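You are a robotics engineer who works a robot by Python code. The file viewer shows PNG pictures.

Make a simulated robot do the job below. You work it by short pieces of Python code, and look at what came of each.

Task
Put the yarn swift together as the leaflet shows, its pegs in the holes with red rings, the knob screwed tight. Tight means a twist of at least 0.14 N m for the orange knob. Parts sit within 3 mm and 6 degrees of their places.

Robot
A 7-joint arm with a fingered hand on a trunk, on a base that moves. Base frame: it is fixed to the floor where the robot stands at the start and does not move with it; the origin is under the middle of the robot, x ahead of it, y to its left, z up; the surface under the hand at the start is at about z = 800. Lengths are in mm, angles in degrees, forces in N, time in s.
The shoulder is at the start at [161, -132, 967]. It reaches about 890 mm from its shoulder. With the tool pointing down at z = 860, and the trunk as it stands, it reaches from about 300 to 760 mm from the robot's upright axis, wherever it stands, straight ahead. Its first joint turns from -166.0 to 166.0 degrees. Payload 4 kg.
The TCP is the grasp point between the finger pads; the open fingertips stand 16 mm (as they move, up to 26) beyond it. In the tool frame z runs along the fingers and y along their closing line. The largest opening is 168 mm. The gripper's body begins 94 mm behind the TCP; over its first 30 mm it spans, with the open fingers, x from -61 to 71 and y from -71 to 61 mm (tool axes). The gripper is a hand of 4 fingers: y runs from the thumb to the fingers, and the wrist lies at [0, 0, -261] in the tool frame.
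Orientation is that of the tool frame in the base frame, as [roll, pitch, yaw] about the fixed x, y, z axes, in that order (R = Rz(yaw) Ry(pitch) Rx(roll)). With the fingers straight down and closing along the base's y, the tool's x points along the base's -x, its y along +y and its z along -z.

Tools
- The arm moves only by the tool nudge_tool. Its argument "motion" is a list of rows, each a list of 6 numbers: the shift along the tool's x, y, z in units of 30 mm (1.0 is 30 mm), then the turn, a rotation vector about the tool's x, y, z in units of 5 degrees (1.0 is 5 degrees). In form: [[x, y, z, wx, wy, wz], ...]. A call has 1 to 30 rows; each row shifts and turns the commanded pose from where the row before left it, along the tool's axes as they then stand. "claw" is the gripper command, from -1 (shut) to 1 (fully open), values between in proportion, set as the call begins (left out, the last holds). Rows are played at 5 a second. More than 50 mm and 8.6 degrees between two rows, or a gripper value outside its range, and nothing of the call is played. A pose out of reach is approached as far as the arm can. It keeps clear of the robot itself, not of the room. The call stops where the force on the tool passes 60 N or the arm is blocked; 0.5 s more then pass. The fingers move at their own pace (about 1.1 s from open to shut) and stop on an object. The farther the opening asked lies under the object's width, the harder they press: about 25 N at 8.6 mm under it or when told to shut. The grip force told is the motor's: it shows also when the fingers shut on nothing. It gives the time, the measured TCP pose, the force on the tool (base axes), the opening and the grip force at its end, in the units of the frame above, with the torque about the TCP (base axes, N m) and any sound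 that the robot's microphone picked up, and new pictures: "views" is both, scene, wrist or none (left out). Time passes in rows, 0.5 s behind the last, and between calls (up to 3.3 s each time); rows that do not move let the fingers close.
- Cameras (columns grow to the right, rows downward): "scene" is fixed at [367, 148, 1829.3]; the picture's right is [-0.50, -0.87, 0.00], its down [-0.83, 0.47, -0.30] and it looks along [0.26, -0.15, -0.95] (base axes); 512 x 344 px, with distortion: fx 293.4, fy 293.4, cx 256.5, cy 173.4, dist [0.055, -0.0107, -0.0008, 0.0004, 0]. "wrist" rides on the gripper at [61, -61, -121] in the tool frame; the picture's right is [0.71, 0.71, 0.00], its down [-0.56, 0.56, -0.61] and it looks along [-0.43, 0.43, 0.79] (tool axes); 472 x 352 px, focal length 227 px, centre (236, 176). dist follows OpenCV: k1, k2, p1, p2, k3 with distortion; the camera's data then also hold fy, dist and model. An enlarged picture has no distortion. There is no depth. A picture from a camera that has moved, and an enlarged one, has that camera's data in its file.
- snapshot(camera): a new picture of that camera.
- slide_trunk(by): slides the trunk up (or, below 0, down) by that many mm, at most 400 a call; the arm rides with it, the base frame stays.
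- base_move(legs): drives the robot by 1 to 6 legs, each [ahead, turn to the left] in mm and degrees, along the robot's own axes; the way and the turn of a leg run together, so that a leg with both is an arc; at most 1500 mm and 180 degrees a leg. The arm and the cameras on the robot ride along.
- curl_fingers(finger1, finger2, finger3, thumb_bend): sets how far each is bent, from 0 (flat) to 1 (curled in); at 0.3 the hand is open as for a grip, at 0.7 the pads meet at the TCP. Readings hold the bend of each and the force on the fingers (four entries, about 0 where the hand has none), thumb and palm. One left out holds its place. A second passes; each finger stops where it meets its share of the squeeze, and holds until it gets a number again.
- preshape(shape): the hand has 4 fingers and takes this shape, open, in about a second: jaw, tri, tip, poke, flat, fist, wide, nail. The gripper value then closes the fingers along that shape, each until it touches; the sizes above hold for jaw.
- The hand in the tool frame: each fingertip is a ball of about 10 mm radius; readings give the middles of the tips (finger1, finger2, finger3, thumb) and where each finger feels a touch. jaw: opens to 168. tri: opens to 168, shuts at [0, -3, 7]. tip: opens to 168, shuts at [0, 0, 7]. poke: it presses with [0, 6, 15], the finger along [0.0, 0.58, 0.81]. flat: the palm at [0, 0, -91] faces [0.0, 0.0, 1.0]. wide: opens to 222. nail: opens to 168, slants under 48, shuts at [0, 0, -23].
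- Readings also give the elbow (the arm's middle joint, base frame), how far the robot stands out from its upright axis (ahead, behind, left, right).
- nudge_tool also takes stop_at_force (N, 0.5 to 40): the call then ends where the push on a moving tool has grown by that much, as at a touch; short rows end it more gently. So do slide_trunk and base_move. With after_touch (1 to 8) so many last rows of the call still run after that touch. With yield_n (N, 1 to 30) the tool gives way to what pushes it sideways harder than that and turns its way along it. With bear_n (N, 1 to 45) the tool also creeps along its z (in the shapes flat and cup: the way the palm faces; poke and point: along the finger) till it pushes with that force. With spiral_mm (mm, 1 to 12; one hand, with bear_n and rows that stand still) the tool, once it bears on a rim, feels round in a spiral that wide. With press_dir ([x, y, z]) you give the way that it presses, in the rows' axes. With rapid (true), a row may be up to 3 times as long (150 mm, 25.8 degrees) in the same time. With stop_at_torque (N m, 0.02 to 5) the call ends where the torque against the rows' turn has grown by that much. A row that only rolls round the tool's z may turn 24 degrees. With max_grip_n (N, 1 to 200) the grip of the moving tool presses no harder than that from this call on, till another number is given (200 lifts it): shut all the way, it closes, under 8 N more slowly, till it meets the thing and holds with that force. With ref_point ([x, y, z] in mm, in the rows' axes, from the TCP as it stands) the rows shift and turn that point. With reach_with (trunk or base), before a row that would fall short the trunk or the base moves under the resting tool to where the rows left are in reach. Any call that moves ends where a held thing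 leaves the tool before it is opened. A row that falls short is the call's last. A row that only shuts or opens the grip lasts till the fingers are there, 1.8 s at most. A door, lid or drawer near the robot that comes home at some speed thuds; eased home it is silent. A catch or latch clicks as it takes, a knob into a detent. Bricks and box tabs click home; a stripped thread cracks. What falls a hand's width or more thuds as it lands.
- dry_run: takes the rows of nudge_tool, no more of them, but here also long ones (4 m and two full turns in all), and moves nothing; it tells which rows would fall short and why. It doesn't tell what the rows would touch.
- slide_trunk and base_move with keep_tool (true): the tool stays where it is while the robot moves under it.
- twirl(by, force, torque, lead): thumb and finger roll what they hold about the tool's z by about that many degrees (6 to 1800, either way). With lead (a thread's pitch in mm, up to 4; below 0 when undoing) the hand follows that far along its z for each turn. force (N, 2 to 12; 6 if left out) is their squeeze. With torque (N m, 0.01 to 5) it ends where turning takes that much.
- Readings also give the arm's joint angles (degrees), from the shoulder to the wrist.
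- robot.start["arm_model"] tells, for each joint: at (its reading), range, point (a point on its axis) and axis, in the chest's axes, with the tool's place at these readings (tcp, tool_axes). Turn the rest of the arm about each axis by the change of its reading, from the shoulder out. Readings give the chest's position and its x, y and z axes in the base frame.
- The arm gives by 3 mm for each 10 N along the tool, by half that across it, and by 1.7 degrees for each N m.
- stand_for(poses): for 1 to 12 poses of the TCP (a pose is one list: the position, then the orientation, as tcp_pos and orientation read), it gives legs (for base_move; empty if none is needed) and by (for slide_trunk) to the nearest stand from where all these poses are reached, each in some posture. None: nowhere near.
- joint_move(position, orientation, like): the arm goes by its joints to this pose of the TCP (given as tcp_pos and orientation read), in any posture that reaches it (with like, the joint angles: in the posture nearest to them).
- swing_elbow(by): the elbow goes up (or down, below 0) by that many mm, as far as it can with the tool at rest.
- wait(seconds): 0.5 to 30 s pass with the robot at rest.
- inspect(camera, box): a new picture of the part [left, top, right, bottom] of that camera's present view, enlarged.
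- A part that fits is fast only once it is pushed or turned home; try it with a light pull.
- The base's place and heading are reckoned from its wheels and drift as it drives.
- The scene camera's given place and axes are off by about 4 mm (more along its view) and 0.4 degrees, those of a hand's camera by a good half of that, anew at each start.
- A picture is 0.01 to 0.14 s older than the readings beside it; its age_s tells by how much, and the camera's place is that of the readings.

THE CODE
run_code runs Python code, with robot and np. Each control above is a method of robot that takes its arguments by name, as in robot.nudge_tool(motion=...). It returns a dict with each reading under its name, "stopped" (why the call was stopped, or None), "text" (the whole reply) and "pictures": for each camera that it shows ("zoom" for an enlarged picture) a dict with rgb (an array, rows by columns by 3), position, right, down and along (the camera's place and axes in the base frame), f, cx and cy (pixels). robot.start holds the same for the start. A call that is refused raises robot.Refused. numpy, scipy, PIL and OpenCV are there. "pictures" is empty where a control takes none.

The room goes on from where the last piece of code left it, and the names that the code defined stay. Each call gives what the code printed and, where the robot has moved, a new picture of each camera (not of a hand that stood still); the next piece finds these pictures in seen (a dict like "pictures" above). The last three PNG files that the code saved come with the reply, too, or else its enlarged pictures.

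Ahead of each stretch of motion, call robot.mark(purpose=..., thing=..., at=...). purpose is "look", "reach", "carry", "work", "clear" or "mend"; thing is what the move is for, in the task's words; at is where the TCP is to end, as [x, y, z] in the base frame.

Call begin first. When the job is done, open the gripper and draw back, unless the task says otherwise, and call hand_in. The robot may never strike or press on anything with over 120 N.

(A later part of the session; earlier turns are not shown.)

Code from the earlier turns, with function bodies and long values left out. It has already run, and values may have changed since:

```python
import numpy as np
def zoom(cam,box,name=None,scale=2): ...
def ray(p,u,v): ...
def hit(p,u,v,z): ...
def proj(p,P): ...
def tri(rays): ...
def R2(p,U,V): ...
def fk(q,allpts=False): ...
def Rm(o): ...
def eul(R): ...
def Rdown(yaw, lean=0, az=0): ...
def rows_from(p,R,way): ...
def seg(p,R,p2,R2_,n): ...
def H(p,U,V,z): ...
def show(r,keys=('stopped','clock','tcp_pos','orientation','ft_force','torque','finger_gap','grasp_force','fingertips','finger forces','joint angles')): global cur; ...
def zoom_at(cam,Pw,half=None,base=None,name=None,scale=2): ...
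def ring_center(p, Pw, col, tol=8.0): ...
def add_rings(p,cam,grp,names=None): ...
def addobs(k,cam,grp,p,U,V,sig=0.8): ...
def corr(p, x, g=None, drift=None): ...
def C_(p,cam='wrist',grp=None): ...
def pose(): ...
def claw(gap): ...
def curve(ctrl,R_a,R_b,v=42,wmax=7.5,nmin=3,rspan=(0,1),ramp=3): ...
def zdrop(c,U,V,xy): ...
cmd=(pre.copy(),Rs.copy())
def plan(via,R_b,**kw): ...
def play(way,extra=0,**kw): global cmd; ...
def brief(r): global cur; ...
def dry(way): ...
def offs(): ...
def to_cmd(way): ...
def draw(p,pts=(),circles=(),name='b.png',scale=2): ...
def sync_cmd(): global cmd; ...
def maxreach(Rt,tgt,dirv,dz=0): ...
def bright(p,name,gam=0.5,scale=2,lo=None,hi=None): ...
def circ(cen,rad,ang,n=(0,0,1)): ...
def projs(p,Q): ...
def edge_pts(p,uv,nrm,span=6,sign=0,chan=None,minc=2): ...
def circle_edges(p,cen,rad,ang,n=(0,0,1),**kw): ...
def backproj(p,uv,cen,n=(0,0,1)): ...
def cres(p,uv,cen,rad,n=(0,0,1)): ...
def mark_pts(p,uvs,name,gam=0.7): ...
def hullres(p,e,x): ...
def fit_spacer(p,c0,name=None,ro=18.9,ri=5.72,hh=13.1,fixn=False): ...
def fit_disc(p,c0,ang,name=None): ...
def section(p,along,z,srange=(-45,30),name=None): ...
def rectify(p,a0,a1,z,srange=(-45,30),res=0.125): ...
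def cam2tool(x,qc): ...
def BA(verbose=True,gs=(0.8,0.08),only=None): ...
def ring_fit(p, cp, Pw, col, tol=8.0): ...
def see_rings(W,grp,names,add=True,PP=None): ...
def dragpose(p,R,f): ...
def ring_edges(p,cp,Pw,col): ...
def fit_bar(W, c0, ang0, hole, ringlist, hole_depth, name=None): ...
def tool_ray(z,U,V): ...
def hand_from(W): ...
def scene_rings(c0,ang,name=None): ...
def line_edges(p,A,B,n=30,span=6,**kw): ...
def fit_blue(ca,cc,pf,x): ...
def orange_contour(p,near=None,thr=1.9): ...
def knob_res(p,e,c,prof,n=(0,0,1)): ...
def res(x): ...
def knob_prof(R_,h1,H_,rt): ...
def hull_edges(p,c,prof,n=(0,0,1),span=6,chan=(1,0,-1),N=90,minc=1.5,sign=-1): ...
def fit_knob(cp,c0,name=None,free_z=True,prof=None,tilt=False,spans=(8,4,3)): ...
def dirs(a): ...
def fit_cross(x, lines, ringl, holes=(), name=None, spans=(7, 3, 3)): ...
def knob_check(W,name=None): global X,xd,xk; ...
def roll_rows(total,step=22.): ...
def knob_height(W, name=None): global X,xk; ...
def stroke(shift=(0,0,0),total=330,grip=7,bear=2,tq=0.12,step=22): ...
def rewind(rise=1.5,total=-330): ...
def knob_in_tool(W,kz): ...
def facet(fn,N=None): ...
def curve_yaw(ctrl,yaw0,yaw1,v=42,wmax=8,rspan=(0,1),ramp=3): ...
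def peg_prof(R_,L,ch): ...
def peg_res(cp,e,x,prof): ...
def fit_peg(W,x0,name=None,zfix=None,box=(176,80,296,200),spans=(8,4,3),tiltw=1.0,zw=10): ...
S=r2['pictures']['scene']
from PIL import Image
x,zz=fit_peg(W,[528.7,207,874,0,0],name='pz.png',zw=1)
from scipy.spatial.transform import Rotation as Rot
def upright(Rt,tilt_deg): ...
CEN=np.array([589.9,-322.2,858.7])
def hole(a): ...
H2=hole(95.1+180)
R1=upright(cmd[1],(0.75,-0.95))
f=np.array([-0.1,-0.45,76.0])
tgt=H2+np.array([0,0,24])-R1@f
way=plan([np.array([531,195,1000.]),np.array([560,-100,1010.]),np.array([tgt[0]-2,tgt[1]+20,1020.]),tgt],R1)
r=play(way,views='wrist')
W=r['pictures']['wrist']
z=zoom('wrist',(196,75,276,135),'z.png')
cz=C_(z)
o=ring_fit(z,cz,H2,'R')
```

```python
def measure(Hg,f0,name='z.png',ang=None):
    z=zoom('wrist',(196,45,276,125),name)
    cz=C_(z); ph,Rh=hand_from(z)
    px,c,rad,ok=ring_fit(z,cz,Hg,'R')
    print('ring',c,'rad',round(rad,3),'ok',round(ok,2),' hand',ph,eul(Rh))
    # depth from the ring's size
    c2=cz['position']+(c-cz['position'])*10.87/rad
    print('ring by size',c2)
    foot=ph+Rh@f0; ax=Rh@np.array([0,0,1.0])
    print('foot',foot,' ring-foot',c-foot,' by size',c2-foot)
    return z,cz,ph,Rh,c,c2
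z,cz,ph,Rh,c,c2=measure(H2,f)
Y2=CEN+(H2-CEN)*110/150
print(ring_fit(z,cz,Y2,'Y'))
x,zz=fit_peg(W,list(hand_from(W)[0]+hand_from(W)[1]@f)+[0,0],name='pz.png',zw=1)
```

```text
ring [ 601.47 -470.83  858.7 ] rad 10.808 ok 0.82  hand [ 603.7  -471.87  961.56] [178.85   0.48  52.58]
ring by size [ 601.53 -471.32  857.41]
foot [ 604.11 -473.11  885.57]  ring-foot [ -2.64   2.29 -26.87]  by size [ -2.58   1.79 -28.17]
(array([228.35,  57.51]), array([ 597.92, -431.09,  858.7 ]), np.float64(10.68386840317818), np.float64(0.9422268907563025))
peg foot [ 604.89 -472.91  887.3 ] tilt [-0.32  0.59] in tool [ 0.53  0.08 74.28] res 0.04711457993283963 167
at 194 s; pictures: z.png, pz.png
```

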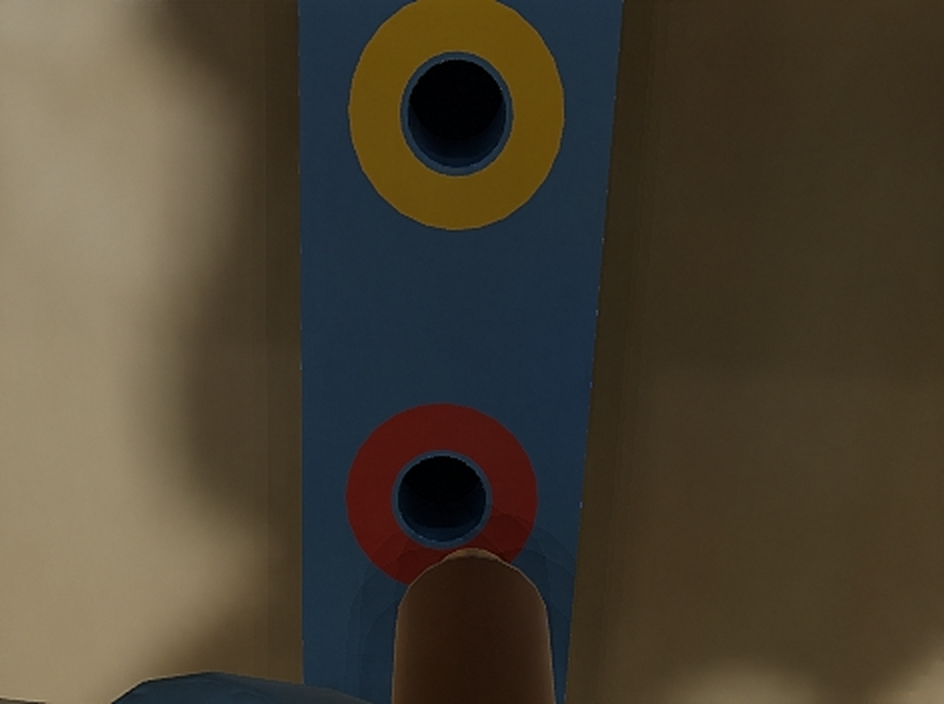

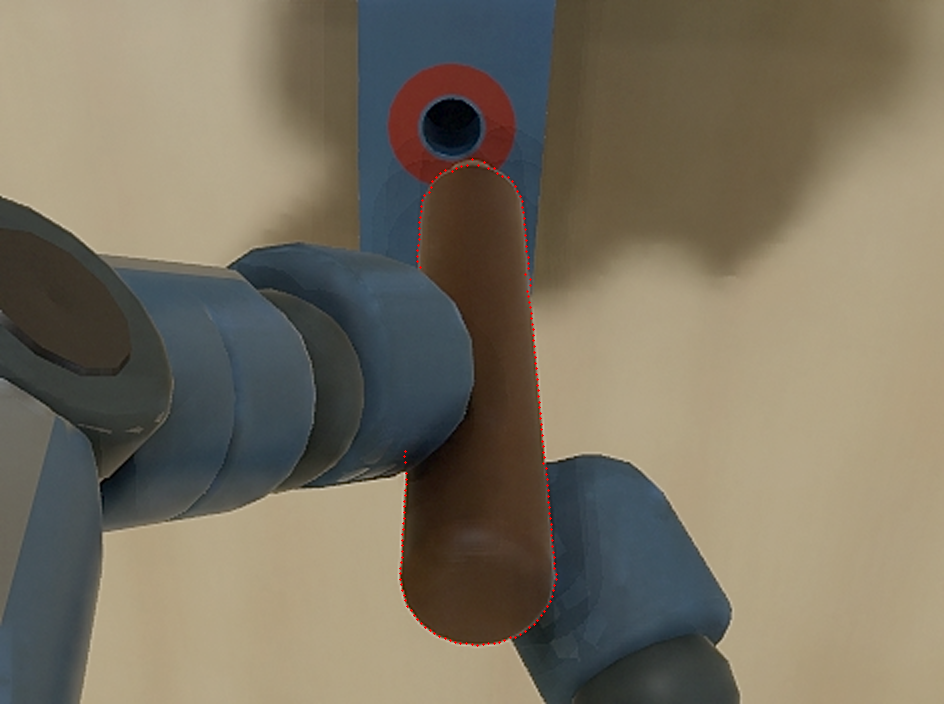

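```python
ph,Rh=hand_from(W)
x,zz=fit_peg(W,list(ph+Rh@f)+[0,0],zfix=(ph+Rh@f)[2],zw=30)
f1=Rh.T@(x[:3]-ph); print(f1)
d=(c+c2)/2-x[:3]; print(d)
p0,R0=cmd
p1=p0+np.array([d[0],d[1],-11.0])
way=[(p0+(p1-p0)*np.array([a,a,b]),R0) for a,b in ((0.5,0.3),(0.9,0.65),(1,0.9),(1,1))]
r=play(way,views='wrist'); W=r['pictures']['wrist']
z,cz,ph,Rh,c,c2=measure(H2,f1)
```

```text
peg foot [ 605.03 -473.45  885.57] tilt [-0.21 -0.1 ] in tool [ 0.19  0.49 76.02] res 0.08687826786866193 173
[ 0.19  0.49 76.02]
[ -3.53   2.38 -27.52]
clock: 195.1
tcp_pos: [600.2, -467.5, 949.8]
orientation: [178.8, 0.5, 52.6]
ft_force: [-0.1, -0.5, -0.4]
torque: [0.0, 0.02, -0.02]
finger_gap: 15.0
grasp_force: 12.2
finger forces: [0.0, 10.4, 0.1, 0.0, 10.3, 0.0]
fingertips: [[98.1, -1.0, 4.2], [-0.7, 15.1, 5.4], [-98.0, -0.5, 3.9], [0.2, -14.1, 6.2]]
touch: [-, [0.6, 9.7, 3.8], -, [0.3, -6.9, 6.4]]
joint angles: [38.9, 25.1, 35.8, 67.9, 0.2, 75.1, -19.7]
joints allow a turn about the tool's z of: [190.0, -160.0]
chest position: [139.3, 10.8, 1051.4]
meas-cmd [1.08 0.66 2.11] [-0.18, 0.1, 0.2]
ring [ 602.78 -472.97  858.7 ] rad 10.932 ok 0.61  hand [ 600.26 -468.74  952.28] [178.77   0.51  52.5 ]
ring by size [ 602.69 -472.46  859.92]
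foot [ 601.65 -470.41  876.29]  ring-foot [  1.13  -2.56 -17.59]  by size [  1.04  -2.04 -16.37]
at 195 s; pictures: scene, wrist, z.png
```

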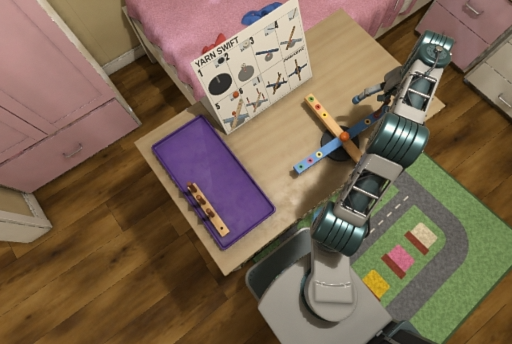

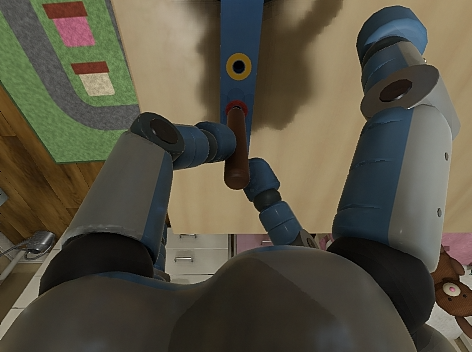

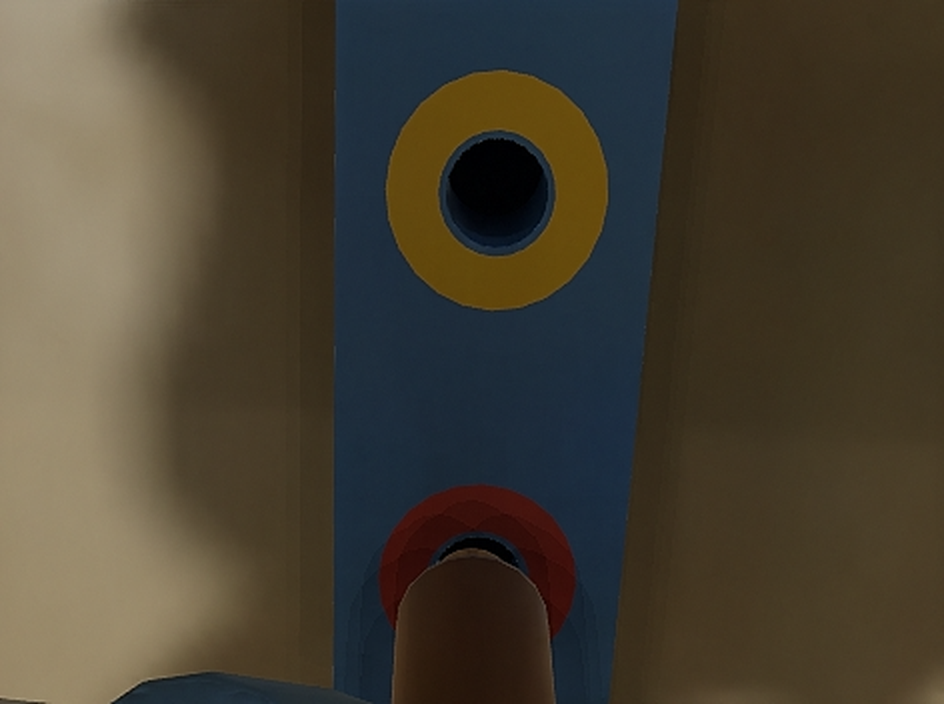

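```python
p0,R0=cmd
p1=p0+np.array([1.0,-1.9,-3.0])
way=[(p0+(p1-p0)*np.array([a,a,b]),R0) for a,b in ((0.7,0.4),(1,0.8),(1,1))]
r=play(way,views='wrist',stop_at_force=3); W=r['pictures']['wrist']
z,cz,ph,Rh,c,c2=measure(H2,f1)
oy=ring_fit(z,cz,Y2,'Y'); print(oy, np.linalg.norm(oy[1]-c))
z2=zoom('wrist',(216,92,256,122),'z2.png')
```

```text
clock: 196.9
tcp_pos: [599.8, -470.8, 944.8]
orientation: [178.8, 0.5, 52.5]
ft_force: [0.8, 0.9, -0.4]
torque: [0.03, -0.01, 0.01]
finger_gap: 15.0
grasp_force: 11.8
finger forces: [0.0, 10.4, 0.0, 0.0, 10.4, 0.0]
fingertips: [[98.1, -1.0, 4.2], [-0.7, 15.1, 5.4], [-98.0, -0.5, 3.9], [0.2, -14.1, 6.2]]
touch: [-, [-0.2, 8.4, 5.0], -, [-0.3, -6.3, 5.6]]
joint angles: [38.9, 25.1, 36.4, 68.0, 0.2, 74.4, -19.7]
joints allow a turn about the tool's z of: [190.0, -160.0]
chest position: [139.2, 10.8, 1051.4]
meas-cmd [-0.32 -0.74  0.11] [-0.18, 0.1, 0.1]
Traceback (most recent call last):
  File "code118", line 5, in <module>
    z,cz,ph,Rh,c,c2=measure(H2,f1)
                    ~~~~~~~^^^^^^^
  File "code116", line 4, in measure
    px,c,rad,ok=ring_fit(z,cz,Hg,'R')
    ^^^^^^^^^^^
TypeError: cannot unpack non-iterable NoneType object
at 197 s; pictures: scene, wrist, z.png
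```

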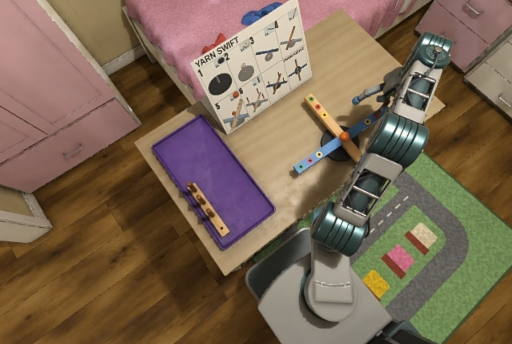

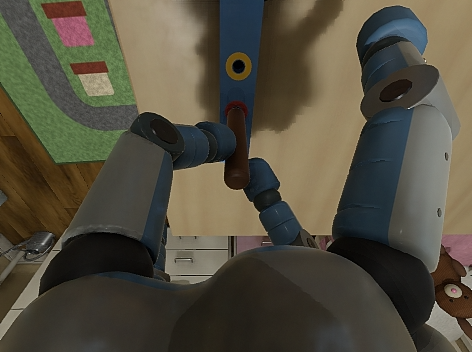

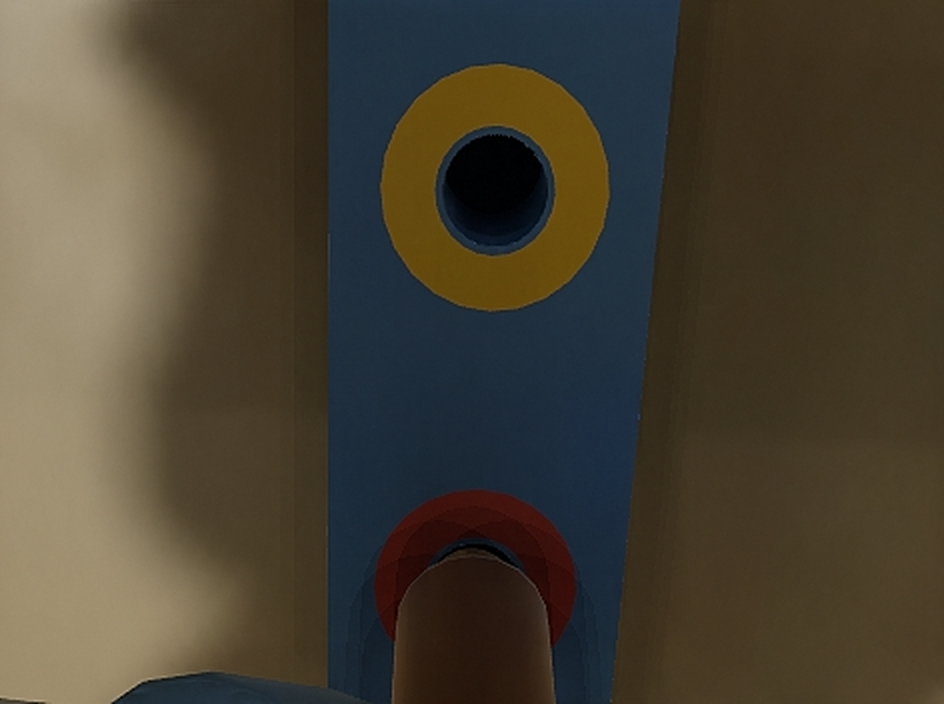

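```python
p0,R0=cmd
way=[(p0+np.array([0,0,-d]),R0) for d in (1.5,3,5,7,9,10.5,12,13)]
r=play(way,views='wrist',stop_at_force=5); W=r['pictures']['wrist']
print(r['stopped']); print([l for l in r['text'].split('\n') if 'sound' in l or 'heard' in l or 'stop' in l])
z=zoom('wrist',(196,45,276,125),'z.png'); cz=C_(z)
print(hand_from(z)[0]); print(ring_fit(z,cz,Y2,'Y'))
```

```text
clock: 198.9
tcp_pos: [601.7, -471.8, 932.1]
orientation: [178.8, 0.5, 52.5]
ft_force: [-0.2, 0.5, -0.9]
torque: [0.04, 0.0, -0.01]
finger_gap: 15.1
grasp_force: 12.5
finger forces: [0.0, 11.0, 0.0, 0.0, 11.2, 0.0]
fingertips: [[97.6, -0.4, 4.7], [-0.7, 15.1, 5.4], [-97.8, 0.1, 4.7], [0.2, -14.1, 6.2]]
touch: [-, [1.0, 8.3, 5.1], -, [-0.1, -7.7, 6.2]]
joint angles: [38.7, 25.4, 37.3, 69.0, 0.2, 72.4, -19.8]
joints allow a turn about the tool's z of: [190.0, -160.0]
chest position: [139.2, 10.7, 1051.4]
meas-cmd [ 1.58 -1.74  0.41] [-0.18, 0.1, 0.1]
None
[]
[ 601.18 -471.09  932.7 ]
(array([251.93, 105.3 ]), array([ 599.74, -431.6 ,  858.7 ]), np.float64(10.67076077468754), np.float64(1.0))
at 199 s; pictures: scene, wrist, z.png
```

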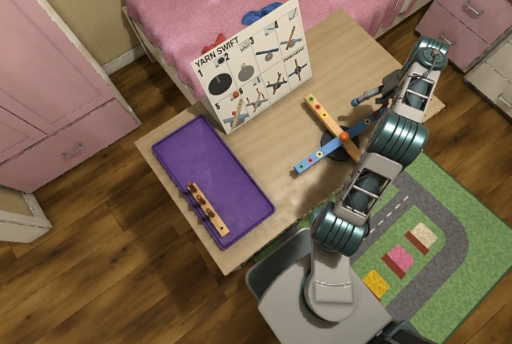

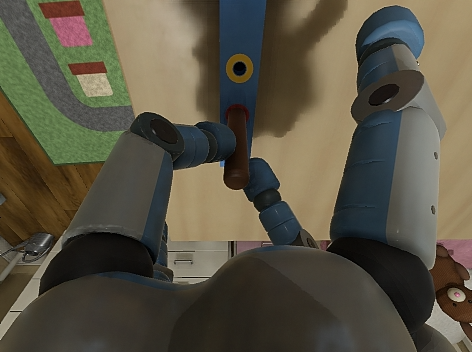

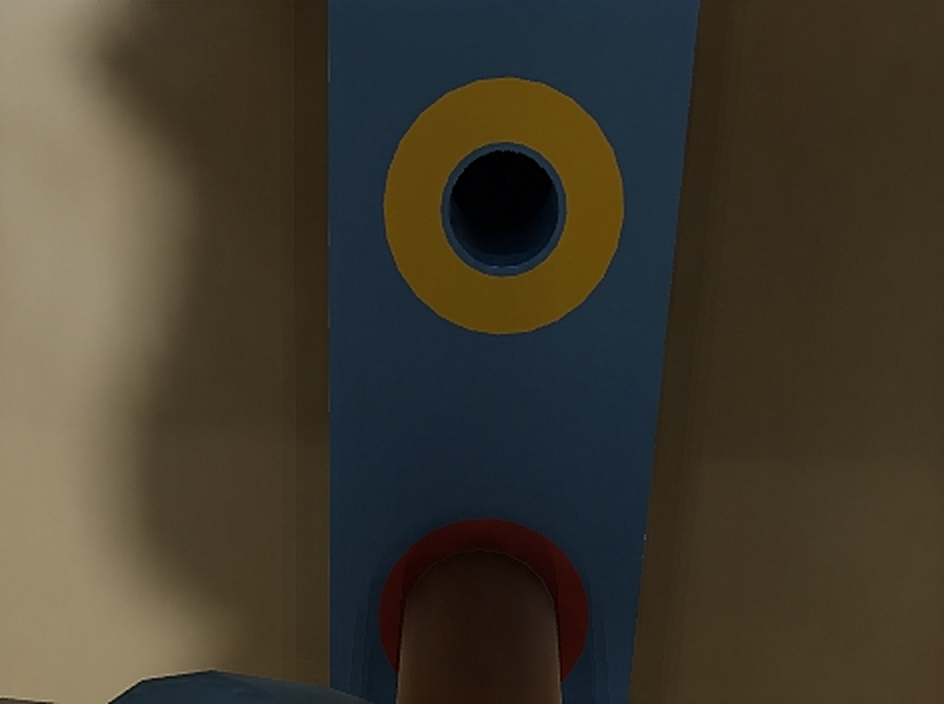

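```python
robot.mark(purpose='work',thing='first peg',at=[601.5,-471.5,927])
p0,R0=cmd
way=[(p0+np.array([0,0,-d]),R0) for d in (1,2,3,4,5,5,5)]
r=play(way,views='both',stop_at_force=9); W=r['pictures']['wrist']
print(r['text'])
z=zoom('wrist',(196,45,276,125),'z.png'); cz=C_(z)
print(hand_from(z)[0]); print(ring_fit(z,cz,Y2,'Y'))
zs=zoom('scene',(280,90,400,190),'zs.png')
```

```text
clock: 200.4
tcp_pos: [600.4, -470.5, 928.2]
orientation: [178.8, 0.5, 52.6]
ft_force: [0.2, 0.1, 0.0]
mean force: [-0.02, 0.09, 0.61]
torque: [0.01, -0.01, 0.0]
finger_gap: 15.1
grasp_force: 11.7
finger forces: [0.0, 11.2, 0.0, 0.0, 11.2, 0.1]
fingertips: [[97.6, -0.4, 4.7], [-0.7, 15.1, 5.4], [-97.8, 0.1, 4.7], [0.2, -14.1, 6.2]]
touch: [-, [-0.1, 9.0, 5.0], -, [-0.2, -7.2, 5.6]]
joint angles: [38.5, 25.6, 37.4, 69.9, 0.1, 71.4, -19.8]
joints allow a turn about the tool's z of: [190.0, -160.0]
chest position: [139.2, 10.8, 1051.4]
meas-cmd [ 0.28 -0.44  1.51] [-0.18, 0.1, 0.2]
clock: 200.4
tcp_pos: [600.4, -470.5, 928.2]
orientation: [178.8, 0.5, 52.6]
ft_force: [0.2, 0.1, 0.0]
mean force: [-0.02, 0.09, 0.61]
torque: [0.01, -0.01, 0.0]
finger_gap: 15.1
grasp_force: 11.7
shape: tip
bend: [0.27, 0.68, 0.27, 0.67]
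finger forces: [0.0, 11.2, 0.0, 0.0, 11.2, 0.1]
fingertips: [[97.6, -0.4, 4.7], [-0.7, 15.1, 5.4], [-97.8, 0.1, 4.7], [0.2, -14.1, 6.2]]
touch: [-, [-0.1, 9.0, 5.0], -, [-0.2, -7.2, 5.6]]
joint angles: [38.5, 25.6, 37.4, 69.9, 0.1, 71.4, -19.8]
elbow: [446.0, -227.7, 1238.8]
joints allow a turn about the tool's z of: [190.0, -160.0]
trunk travel left (down, up): [-532.0, 58.0]
robot x, y, heading: [142.0, 10.4, 7.0]
stands out: [482.0, 259.0, 268.0, 618.0]
chest position: [139.2, 10.8, 1051.4]
chest axes: [[0.9925, 0.1223, 0.0003], [-0.1223, 0.9925, -0.0006], [-0.0004, 0.0006, 1.0]]
[ 601.27 -469.89  927.15]
(array([251.3 , 113.15]), array([ 599.6 , -430.47,  858.7 ]), np.float64(10.379552170577718), np.float64(1.0))
at 200 s; pictures: scene, wrist, z.png, zs.png
```

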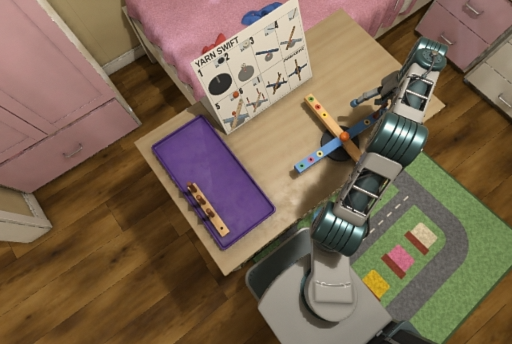

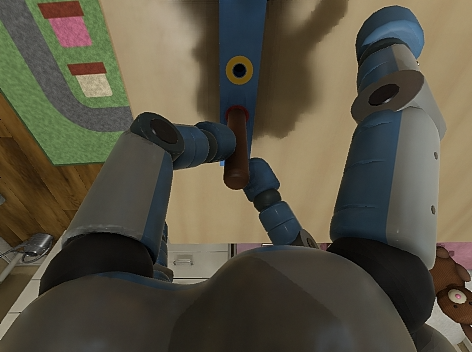

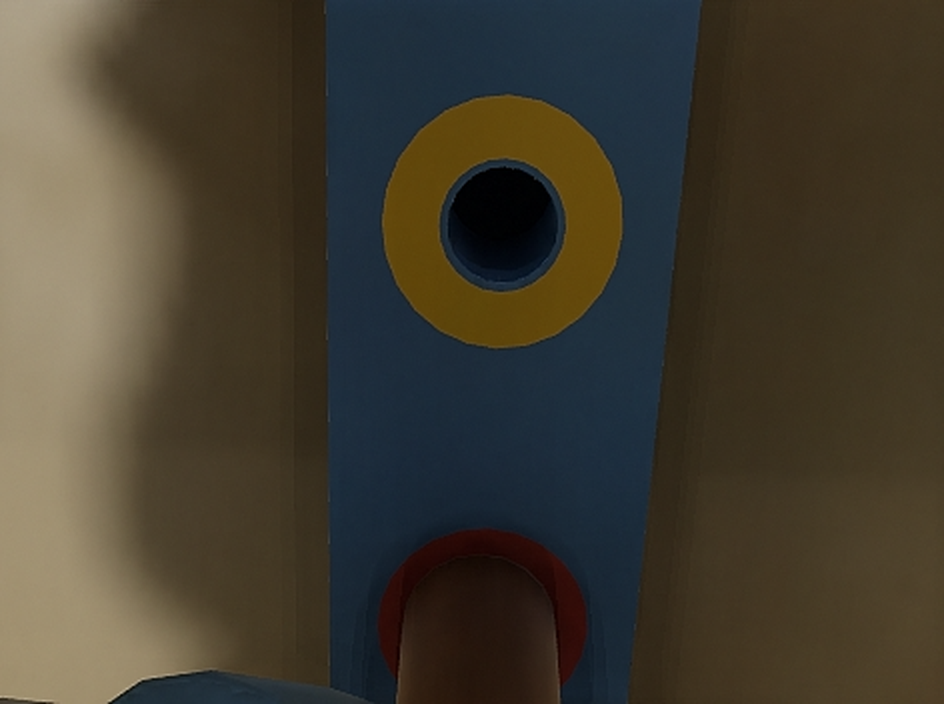

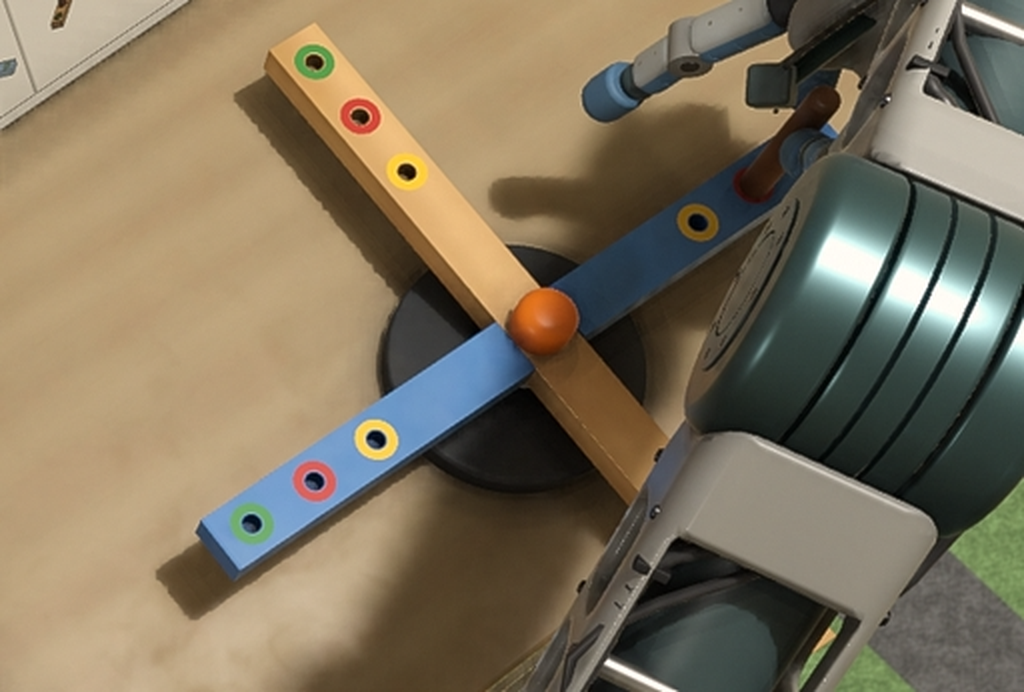

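```python
import cv2
cs=C_(zs,'scene')
im=cv2.resize(zs['rgb'],None,fx=2,fy=2,interpolation=cv2.INTER_CUBIC).copy()
def dot(P,col):
    u=proj(cs,np.array(P,float)); u=(np.array(u)+0.5)*2-0.5
    cv2.circle(im,(int(round(u[0])),int(round(u[1]))),1,col,-1)
for a in np.arange(0,360,6):
    dd=np.array([np.cos(np.radians(a)),np.sin(np.radians(a)),0])
    dot(np.array([589.9,-322.2,802])+70*dd,(0,255,0))
    dot(np.array([589.9,-322.2,868])+16*dd,(0,255,255))
for a in (4.6,95.1,184.6,275.1):
    for rr in (110,150,190):
        dot(CEN+rr*np.array([np.cos(np.radians(a)),np.sin(np.radians(a)),0]),(255,255,255))
Image.fromarray(im).save('zs.png')
S2=robot.snapshot(camera='scene')['pictures']['scene']
a=cv2.resize(S['rgb'][110:190,285:385],None,fx=5,fy=5,interpolation=cv2.INTER_CUBIC)
b=cv2.resize(S2['rgb'][110:190,285:385],None,fx=5,fy=5,interpolation=cv2.INTER_CUBIC)
Image.fromarray(np.hstack([a,b])).save('cmp.png')
def knobc(P):
    I=P['rgb'][125:150,332:357].astype(float); w=np.clip((I[...,0]-I[...,2])/(I.sum(2)+1)-0.45,0,None)
    yy,xx=np.mgrid[:25,:25]; return (w*xx).sum()/w.sum(),(w*yy).sum()/w.sum()
print(knobc(S),knobc(S2))
```

```text
(np.float64(10.114297674709555), np.float64(13.252672543415159)) (np.float64(12.773882088809756), np.float64(13.36710772640606))
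at 200 s; pictures: zs.png, cmp.png
```

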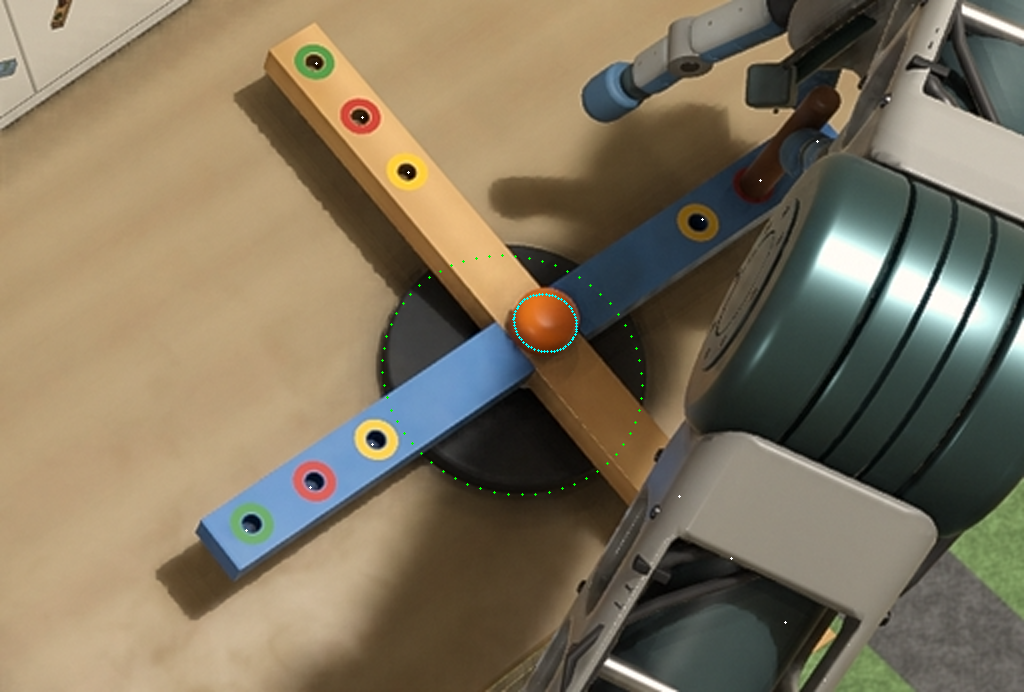

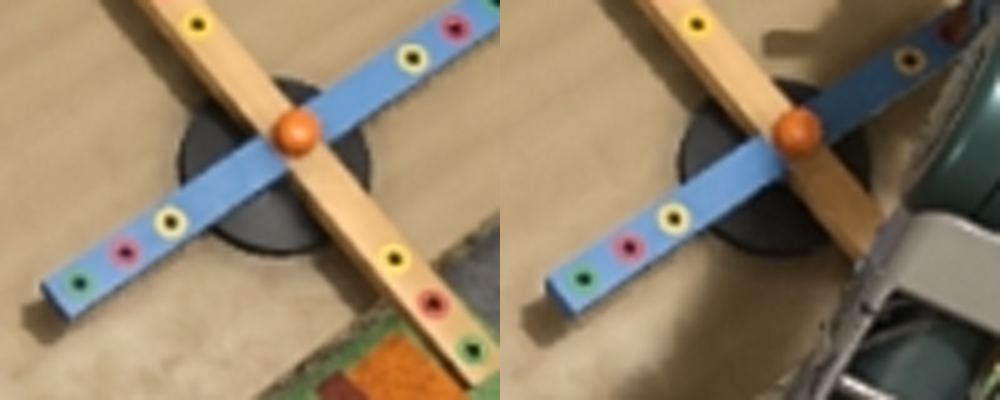

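```python
p0,R0=cmd
way=[(p0+np.array([0,0,-d]),R0) for d in (1,2,3,4,4,4)]
r=play(way,views='both',stop_at_force=5); W=r['pictures']['wrist']
print(r['stopped']); print([l for l in r['text'].split('\n') if 'sound' in l or 'heard' in l or 'stop' in l])
z=zoom('wrist',(196,45,276,125),'z.png'); cz=C_(z)
print(hand_from(z)[0]); print(ring_fit(z,cz,Y2,'Y'))
z2=zoom('wrist',(216,95,256,125),'z2.png')
zs2=zoom('scene',(280,90,400,190),'zs.png')
```

```text
clock: 202.2
tcp_pos: [602.0, -469.5, 927.3]
orientation: [178.8, 0.5, 52.5]
ft_force: [-0.1, -0.7, 1.9]
mean force: [-0.7, 0.06, 5.92]
torque: [0.0, 0.01, -0.01]
finger_gap: 15.4
grasp_force: 11.8
finger forces: [0.1, 11.4, 0.0, 0.0, 11.5, 0.1]
fingertips: [[97.6, -0.4, 4.7], [-0.7, 15.1, 5.4], [-97.8, 0.1, 4.7], [0.2, -14.1, 6.2]]
touch: [-, [0.3, 8.9, 5.9], -, [0.4, -7.2, 5.7]]
joint angles: [38.5, 25.5, 37.4, 69.7, 0.2, 71.6, -19.7]
joints allow a turn about the tool's z of: [190.0, -160.0]
chest position: [139.2, 10.8, 1051.4]
stopped in row 6: the force on the tool changed by as much as was asked; the commanded pose now lies on the row's line, as far along as the tool got
meas-cmd [0. 0. 0.] [0.0, 0.0, 0.0]
stopped in row 6: the force on the tool changed by as much as was asked; the commanded pose now lies on the row's line, as far along as the tool got
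["stopped in row 6: the force on the tool changed by as much as was asked; the commanded pose now lies on the row's line, as far along as the tool got"]
[ 600.91 -470.13  927.57]
(array([252.64, 112.97]), array([ 599.55, -430.76,  858.7 ]), np.float64(10.397671452116818), np.float64(1.0))
at 202 s; pictures: scene, wrist, z.png, z2.png, zs.png
```

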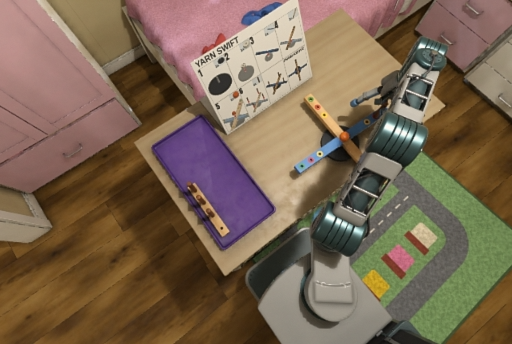

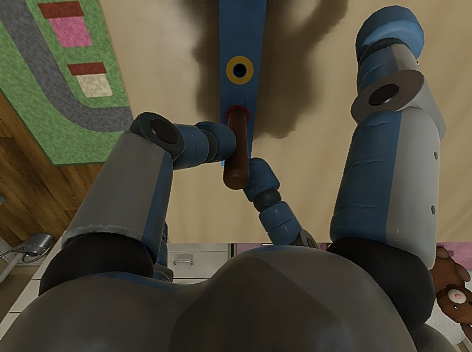

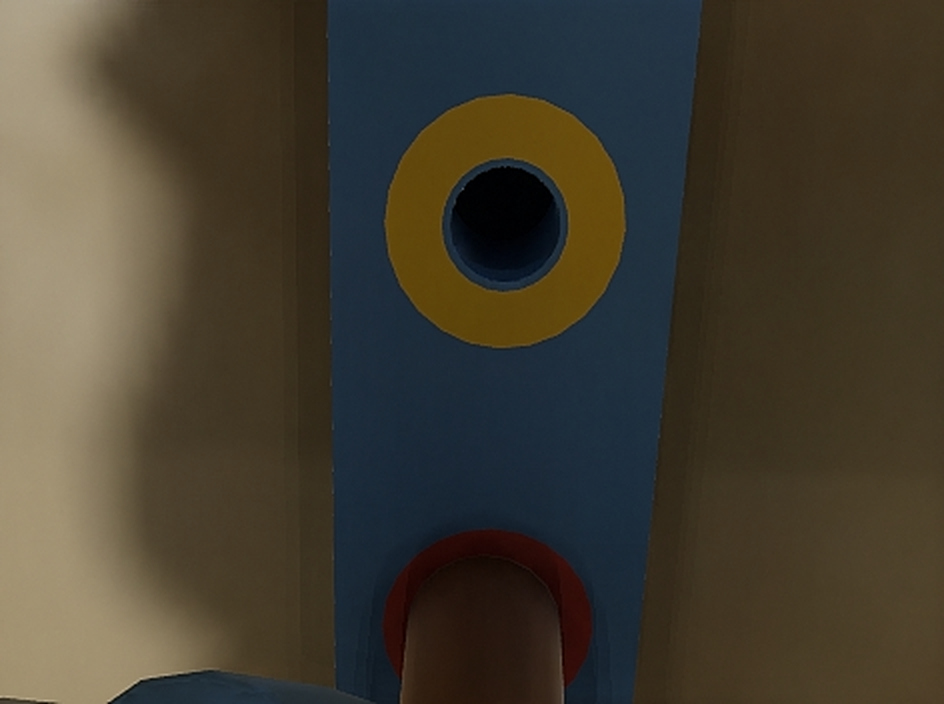

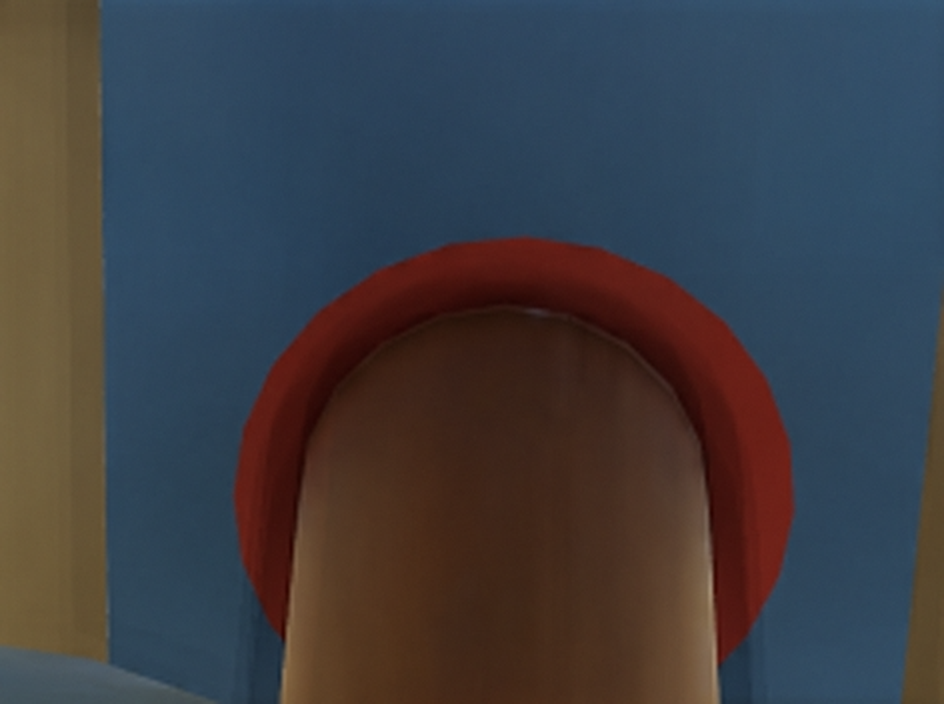

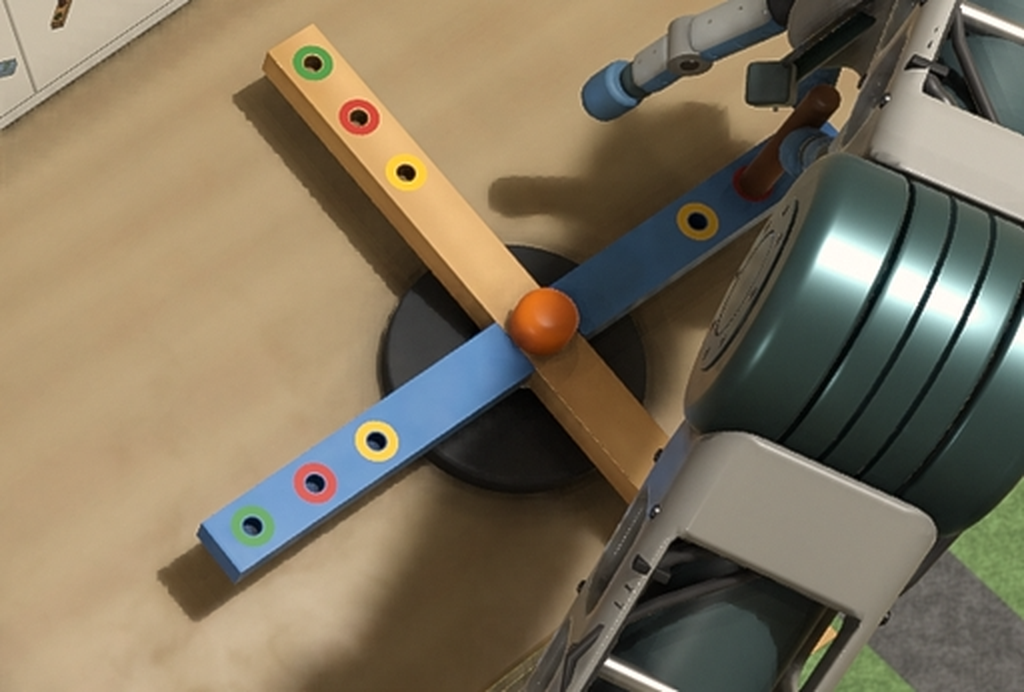

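```python
sync_cmd()
p0,R0=cmd
print(p0,eul(R0))
way=[(p0+np.array([0,0,d]),R0) for d in (2,5,8,10,11,11,11)]
r=play(way,views='wrist'); W=r['pictures']['wrist']
z=zoom('wrist',(196,45,276,125),'z.png'); cz=C_(z)
print(hand_from(z)[0]); print(ring_fit(z,cz,Y2,'Y'))
z2=zoom('wrist',(216,95,256,125),'z2.png')
```

```text
cmd [ 601.23 -470.04  928.31] [178.78   0.49  52.54] meas-cmd [ 0.77  0.54 -1.01] [0.0, 0.02, -0.05]
[ 601.23 -470.04  928.31] [178.78   0.49  52.54]
clock: 203.9
tcp_pos: [601.4, -470.6, 940.0]
orientation: [178.8, 0.5, 52.6]
ft_force: [0.5, 0.8, -0.2]
mean force: [0.03, 0.11, -0.16]
torque: [0.01, 0.05, -0.01]
finger_gap: 15.4
grasp_force: 12.0
finger forces: [0.0, 11.2, 0.1, 0.0, 11.3, 0.0]
fingertips: [[97.4, -0.1, 5.2], [-0.7, 15.1, 5.4], [-97.8, 0.0, 3.6], [0.2, -14.1, 6.2]]
touch: [-, [-0.6, 8.8, 4.8], -, [0.0, -6.9, 6.0]]
joint angles: [38.9, 25.0, 36.9, 68.3, 0.1, 73.6, -19.6]
joints allow a turn about the tool's z of: [190.0, -160.0]
chest position: [139.3, 10.8, 1051.4]
meas-cmd [ 0.17 -0.56  0.69] [0.0, 0.02, 0.05]
[ 601.42 -470.67  939.51]
(array([252.64,  97.47]), array([ 600.28, -431.62,  858.7 ]), np.float64(10.759564715590969), np.float64(1.0))
at 204 s; pictures: scene, wrist, z.png, z2.png
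```

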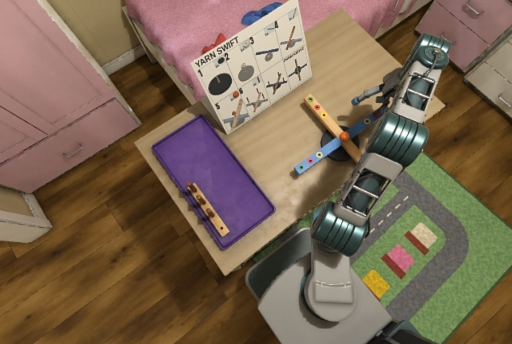

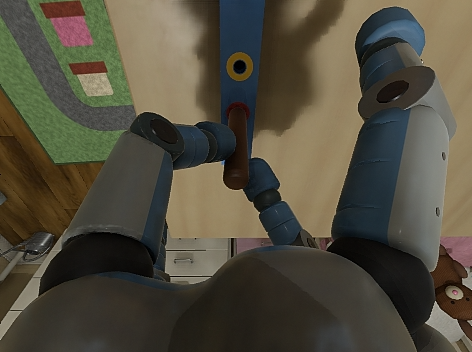

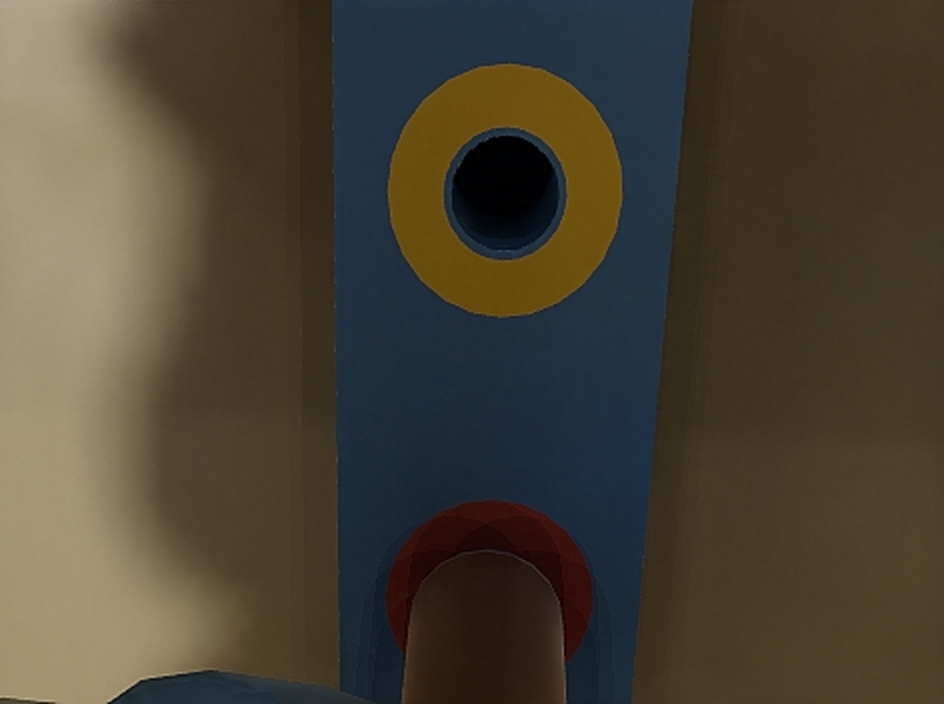

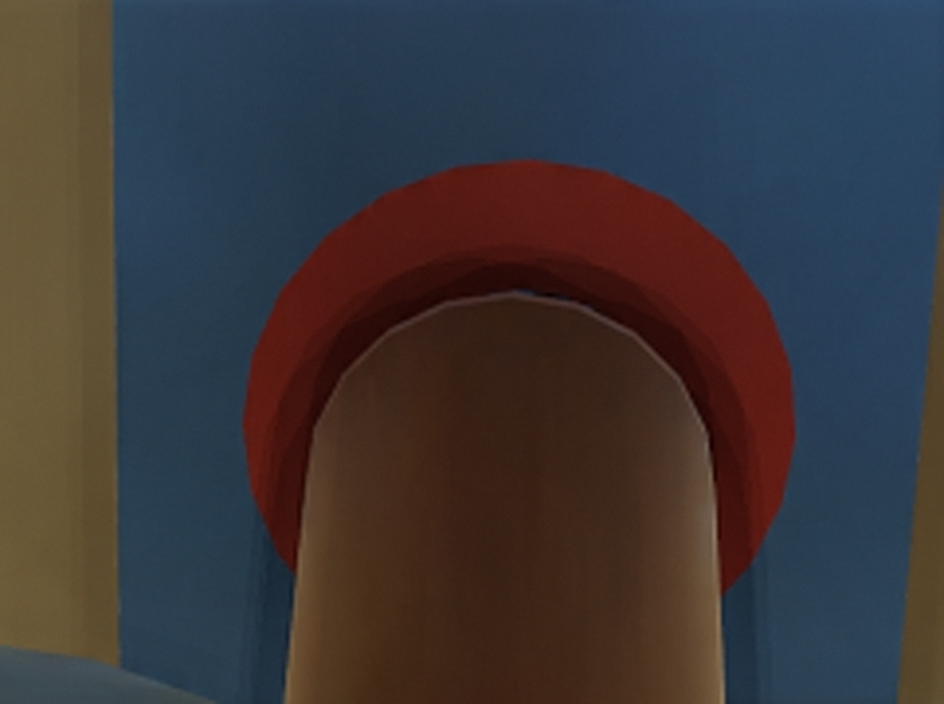

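```python
a=zoom('scene',(236,78,278,120),'l6.png')
b=zoom('scene',(188,0,318,135),'lall.png')
c_=zoom('scene',(272,42,316,90),'l8.png')
```

```text
at 204 s; pictures: l6.png, lall.png, l8.png
```

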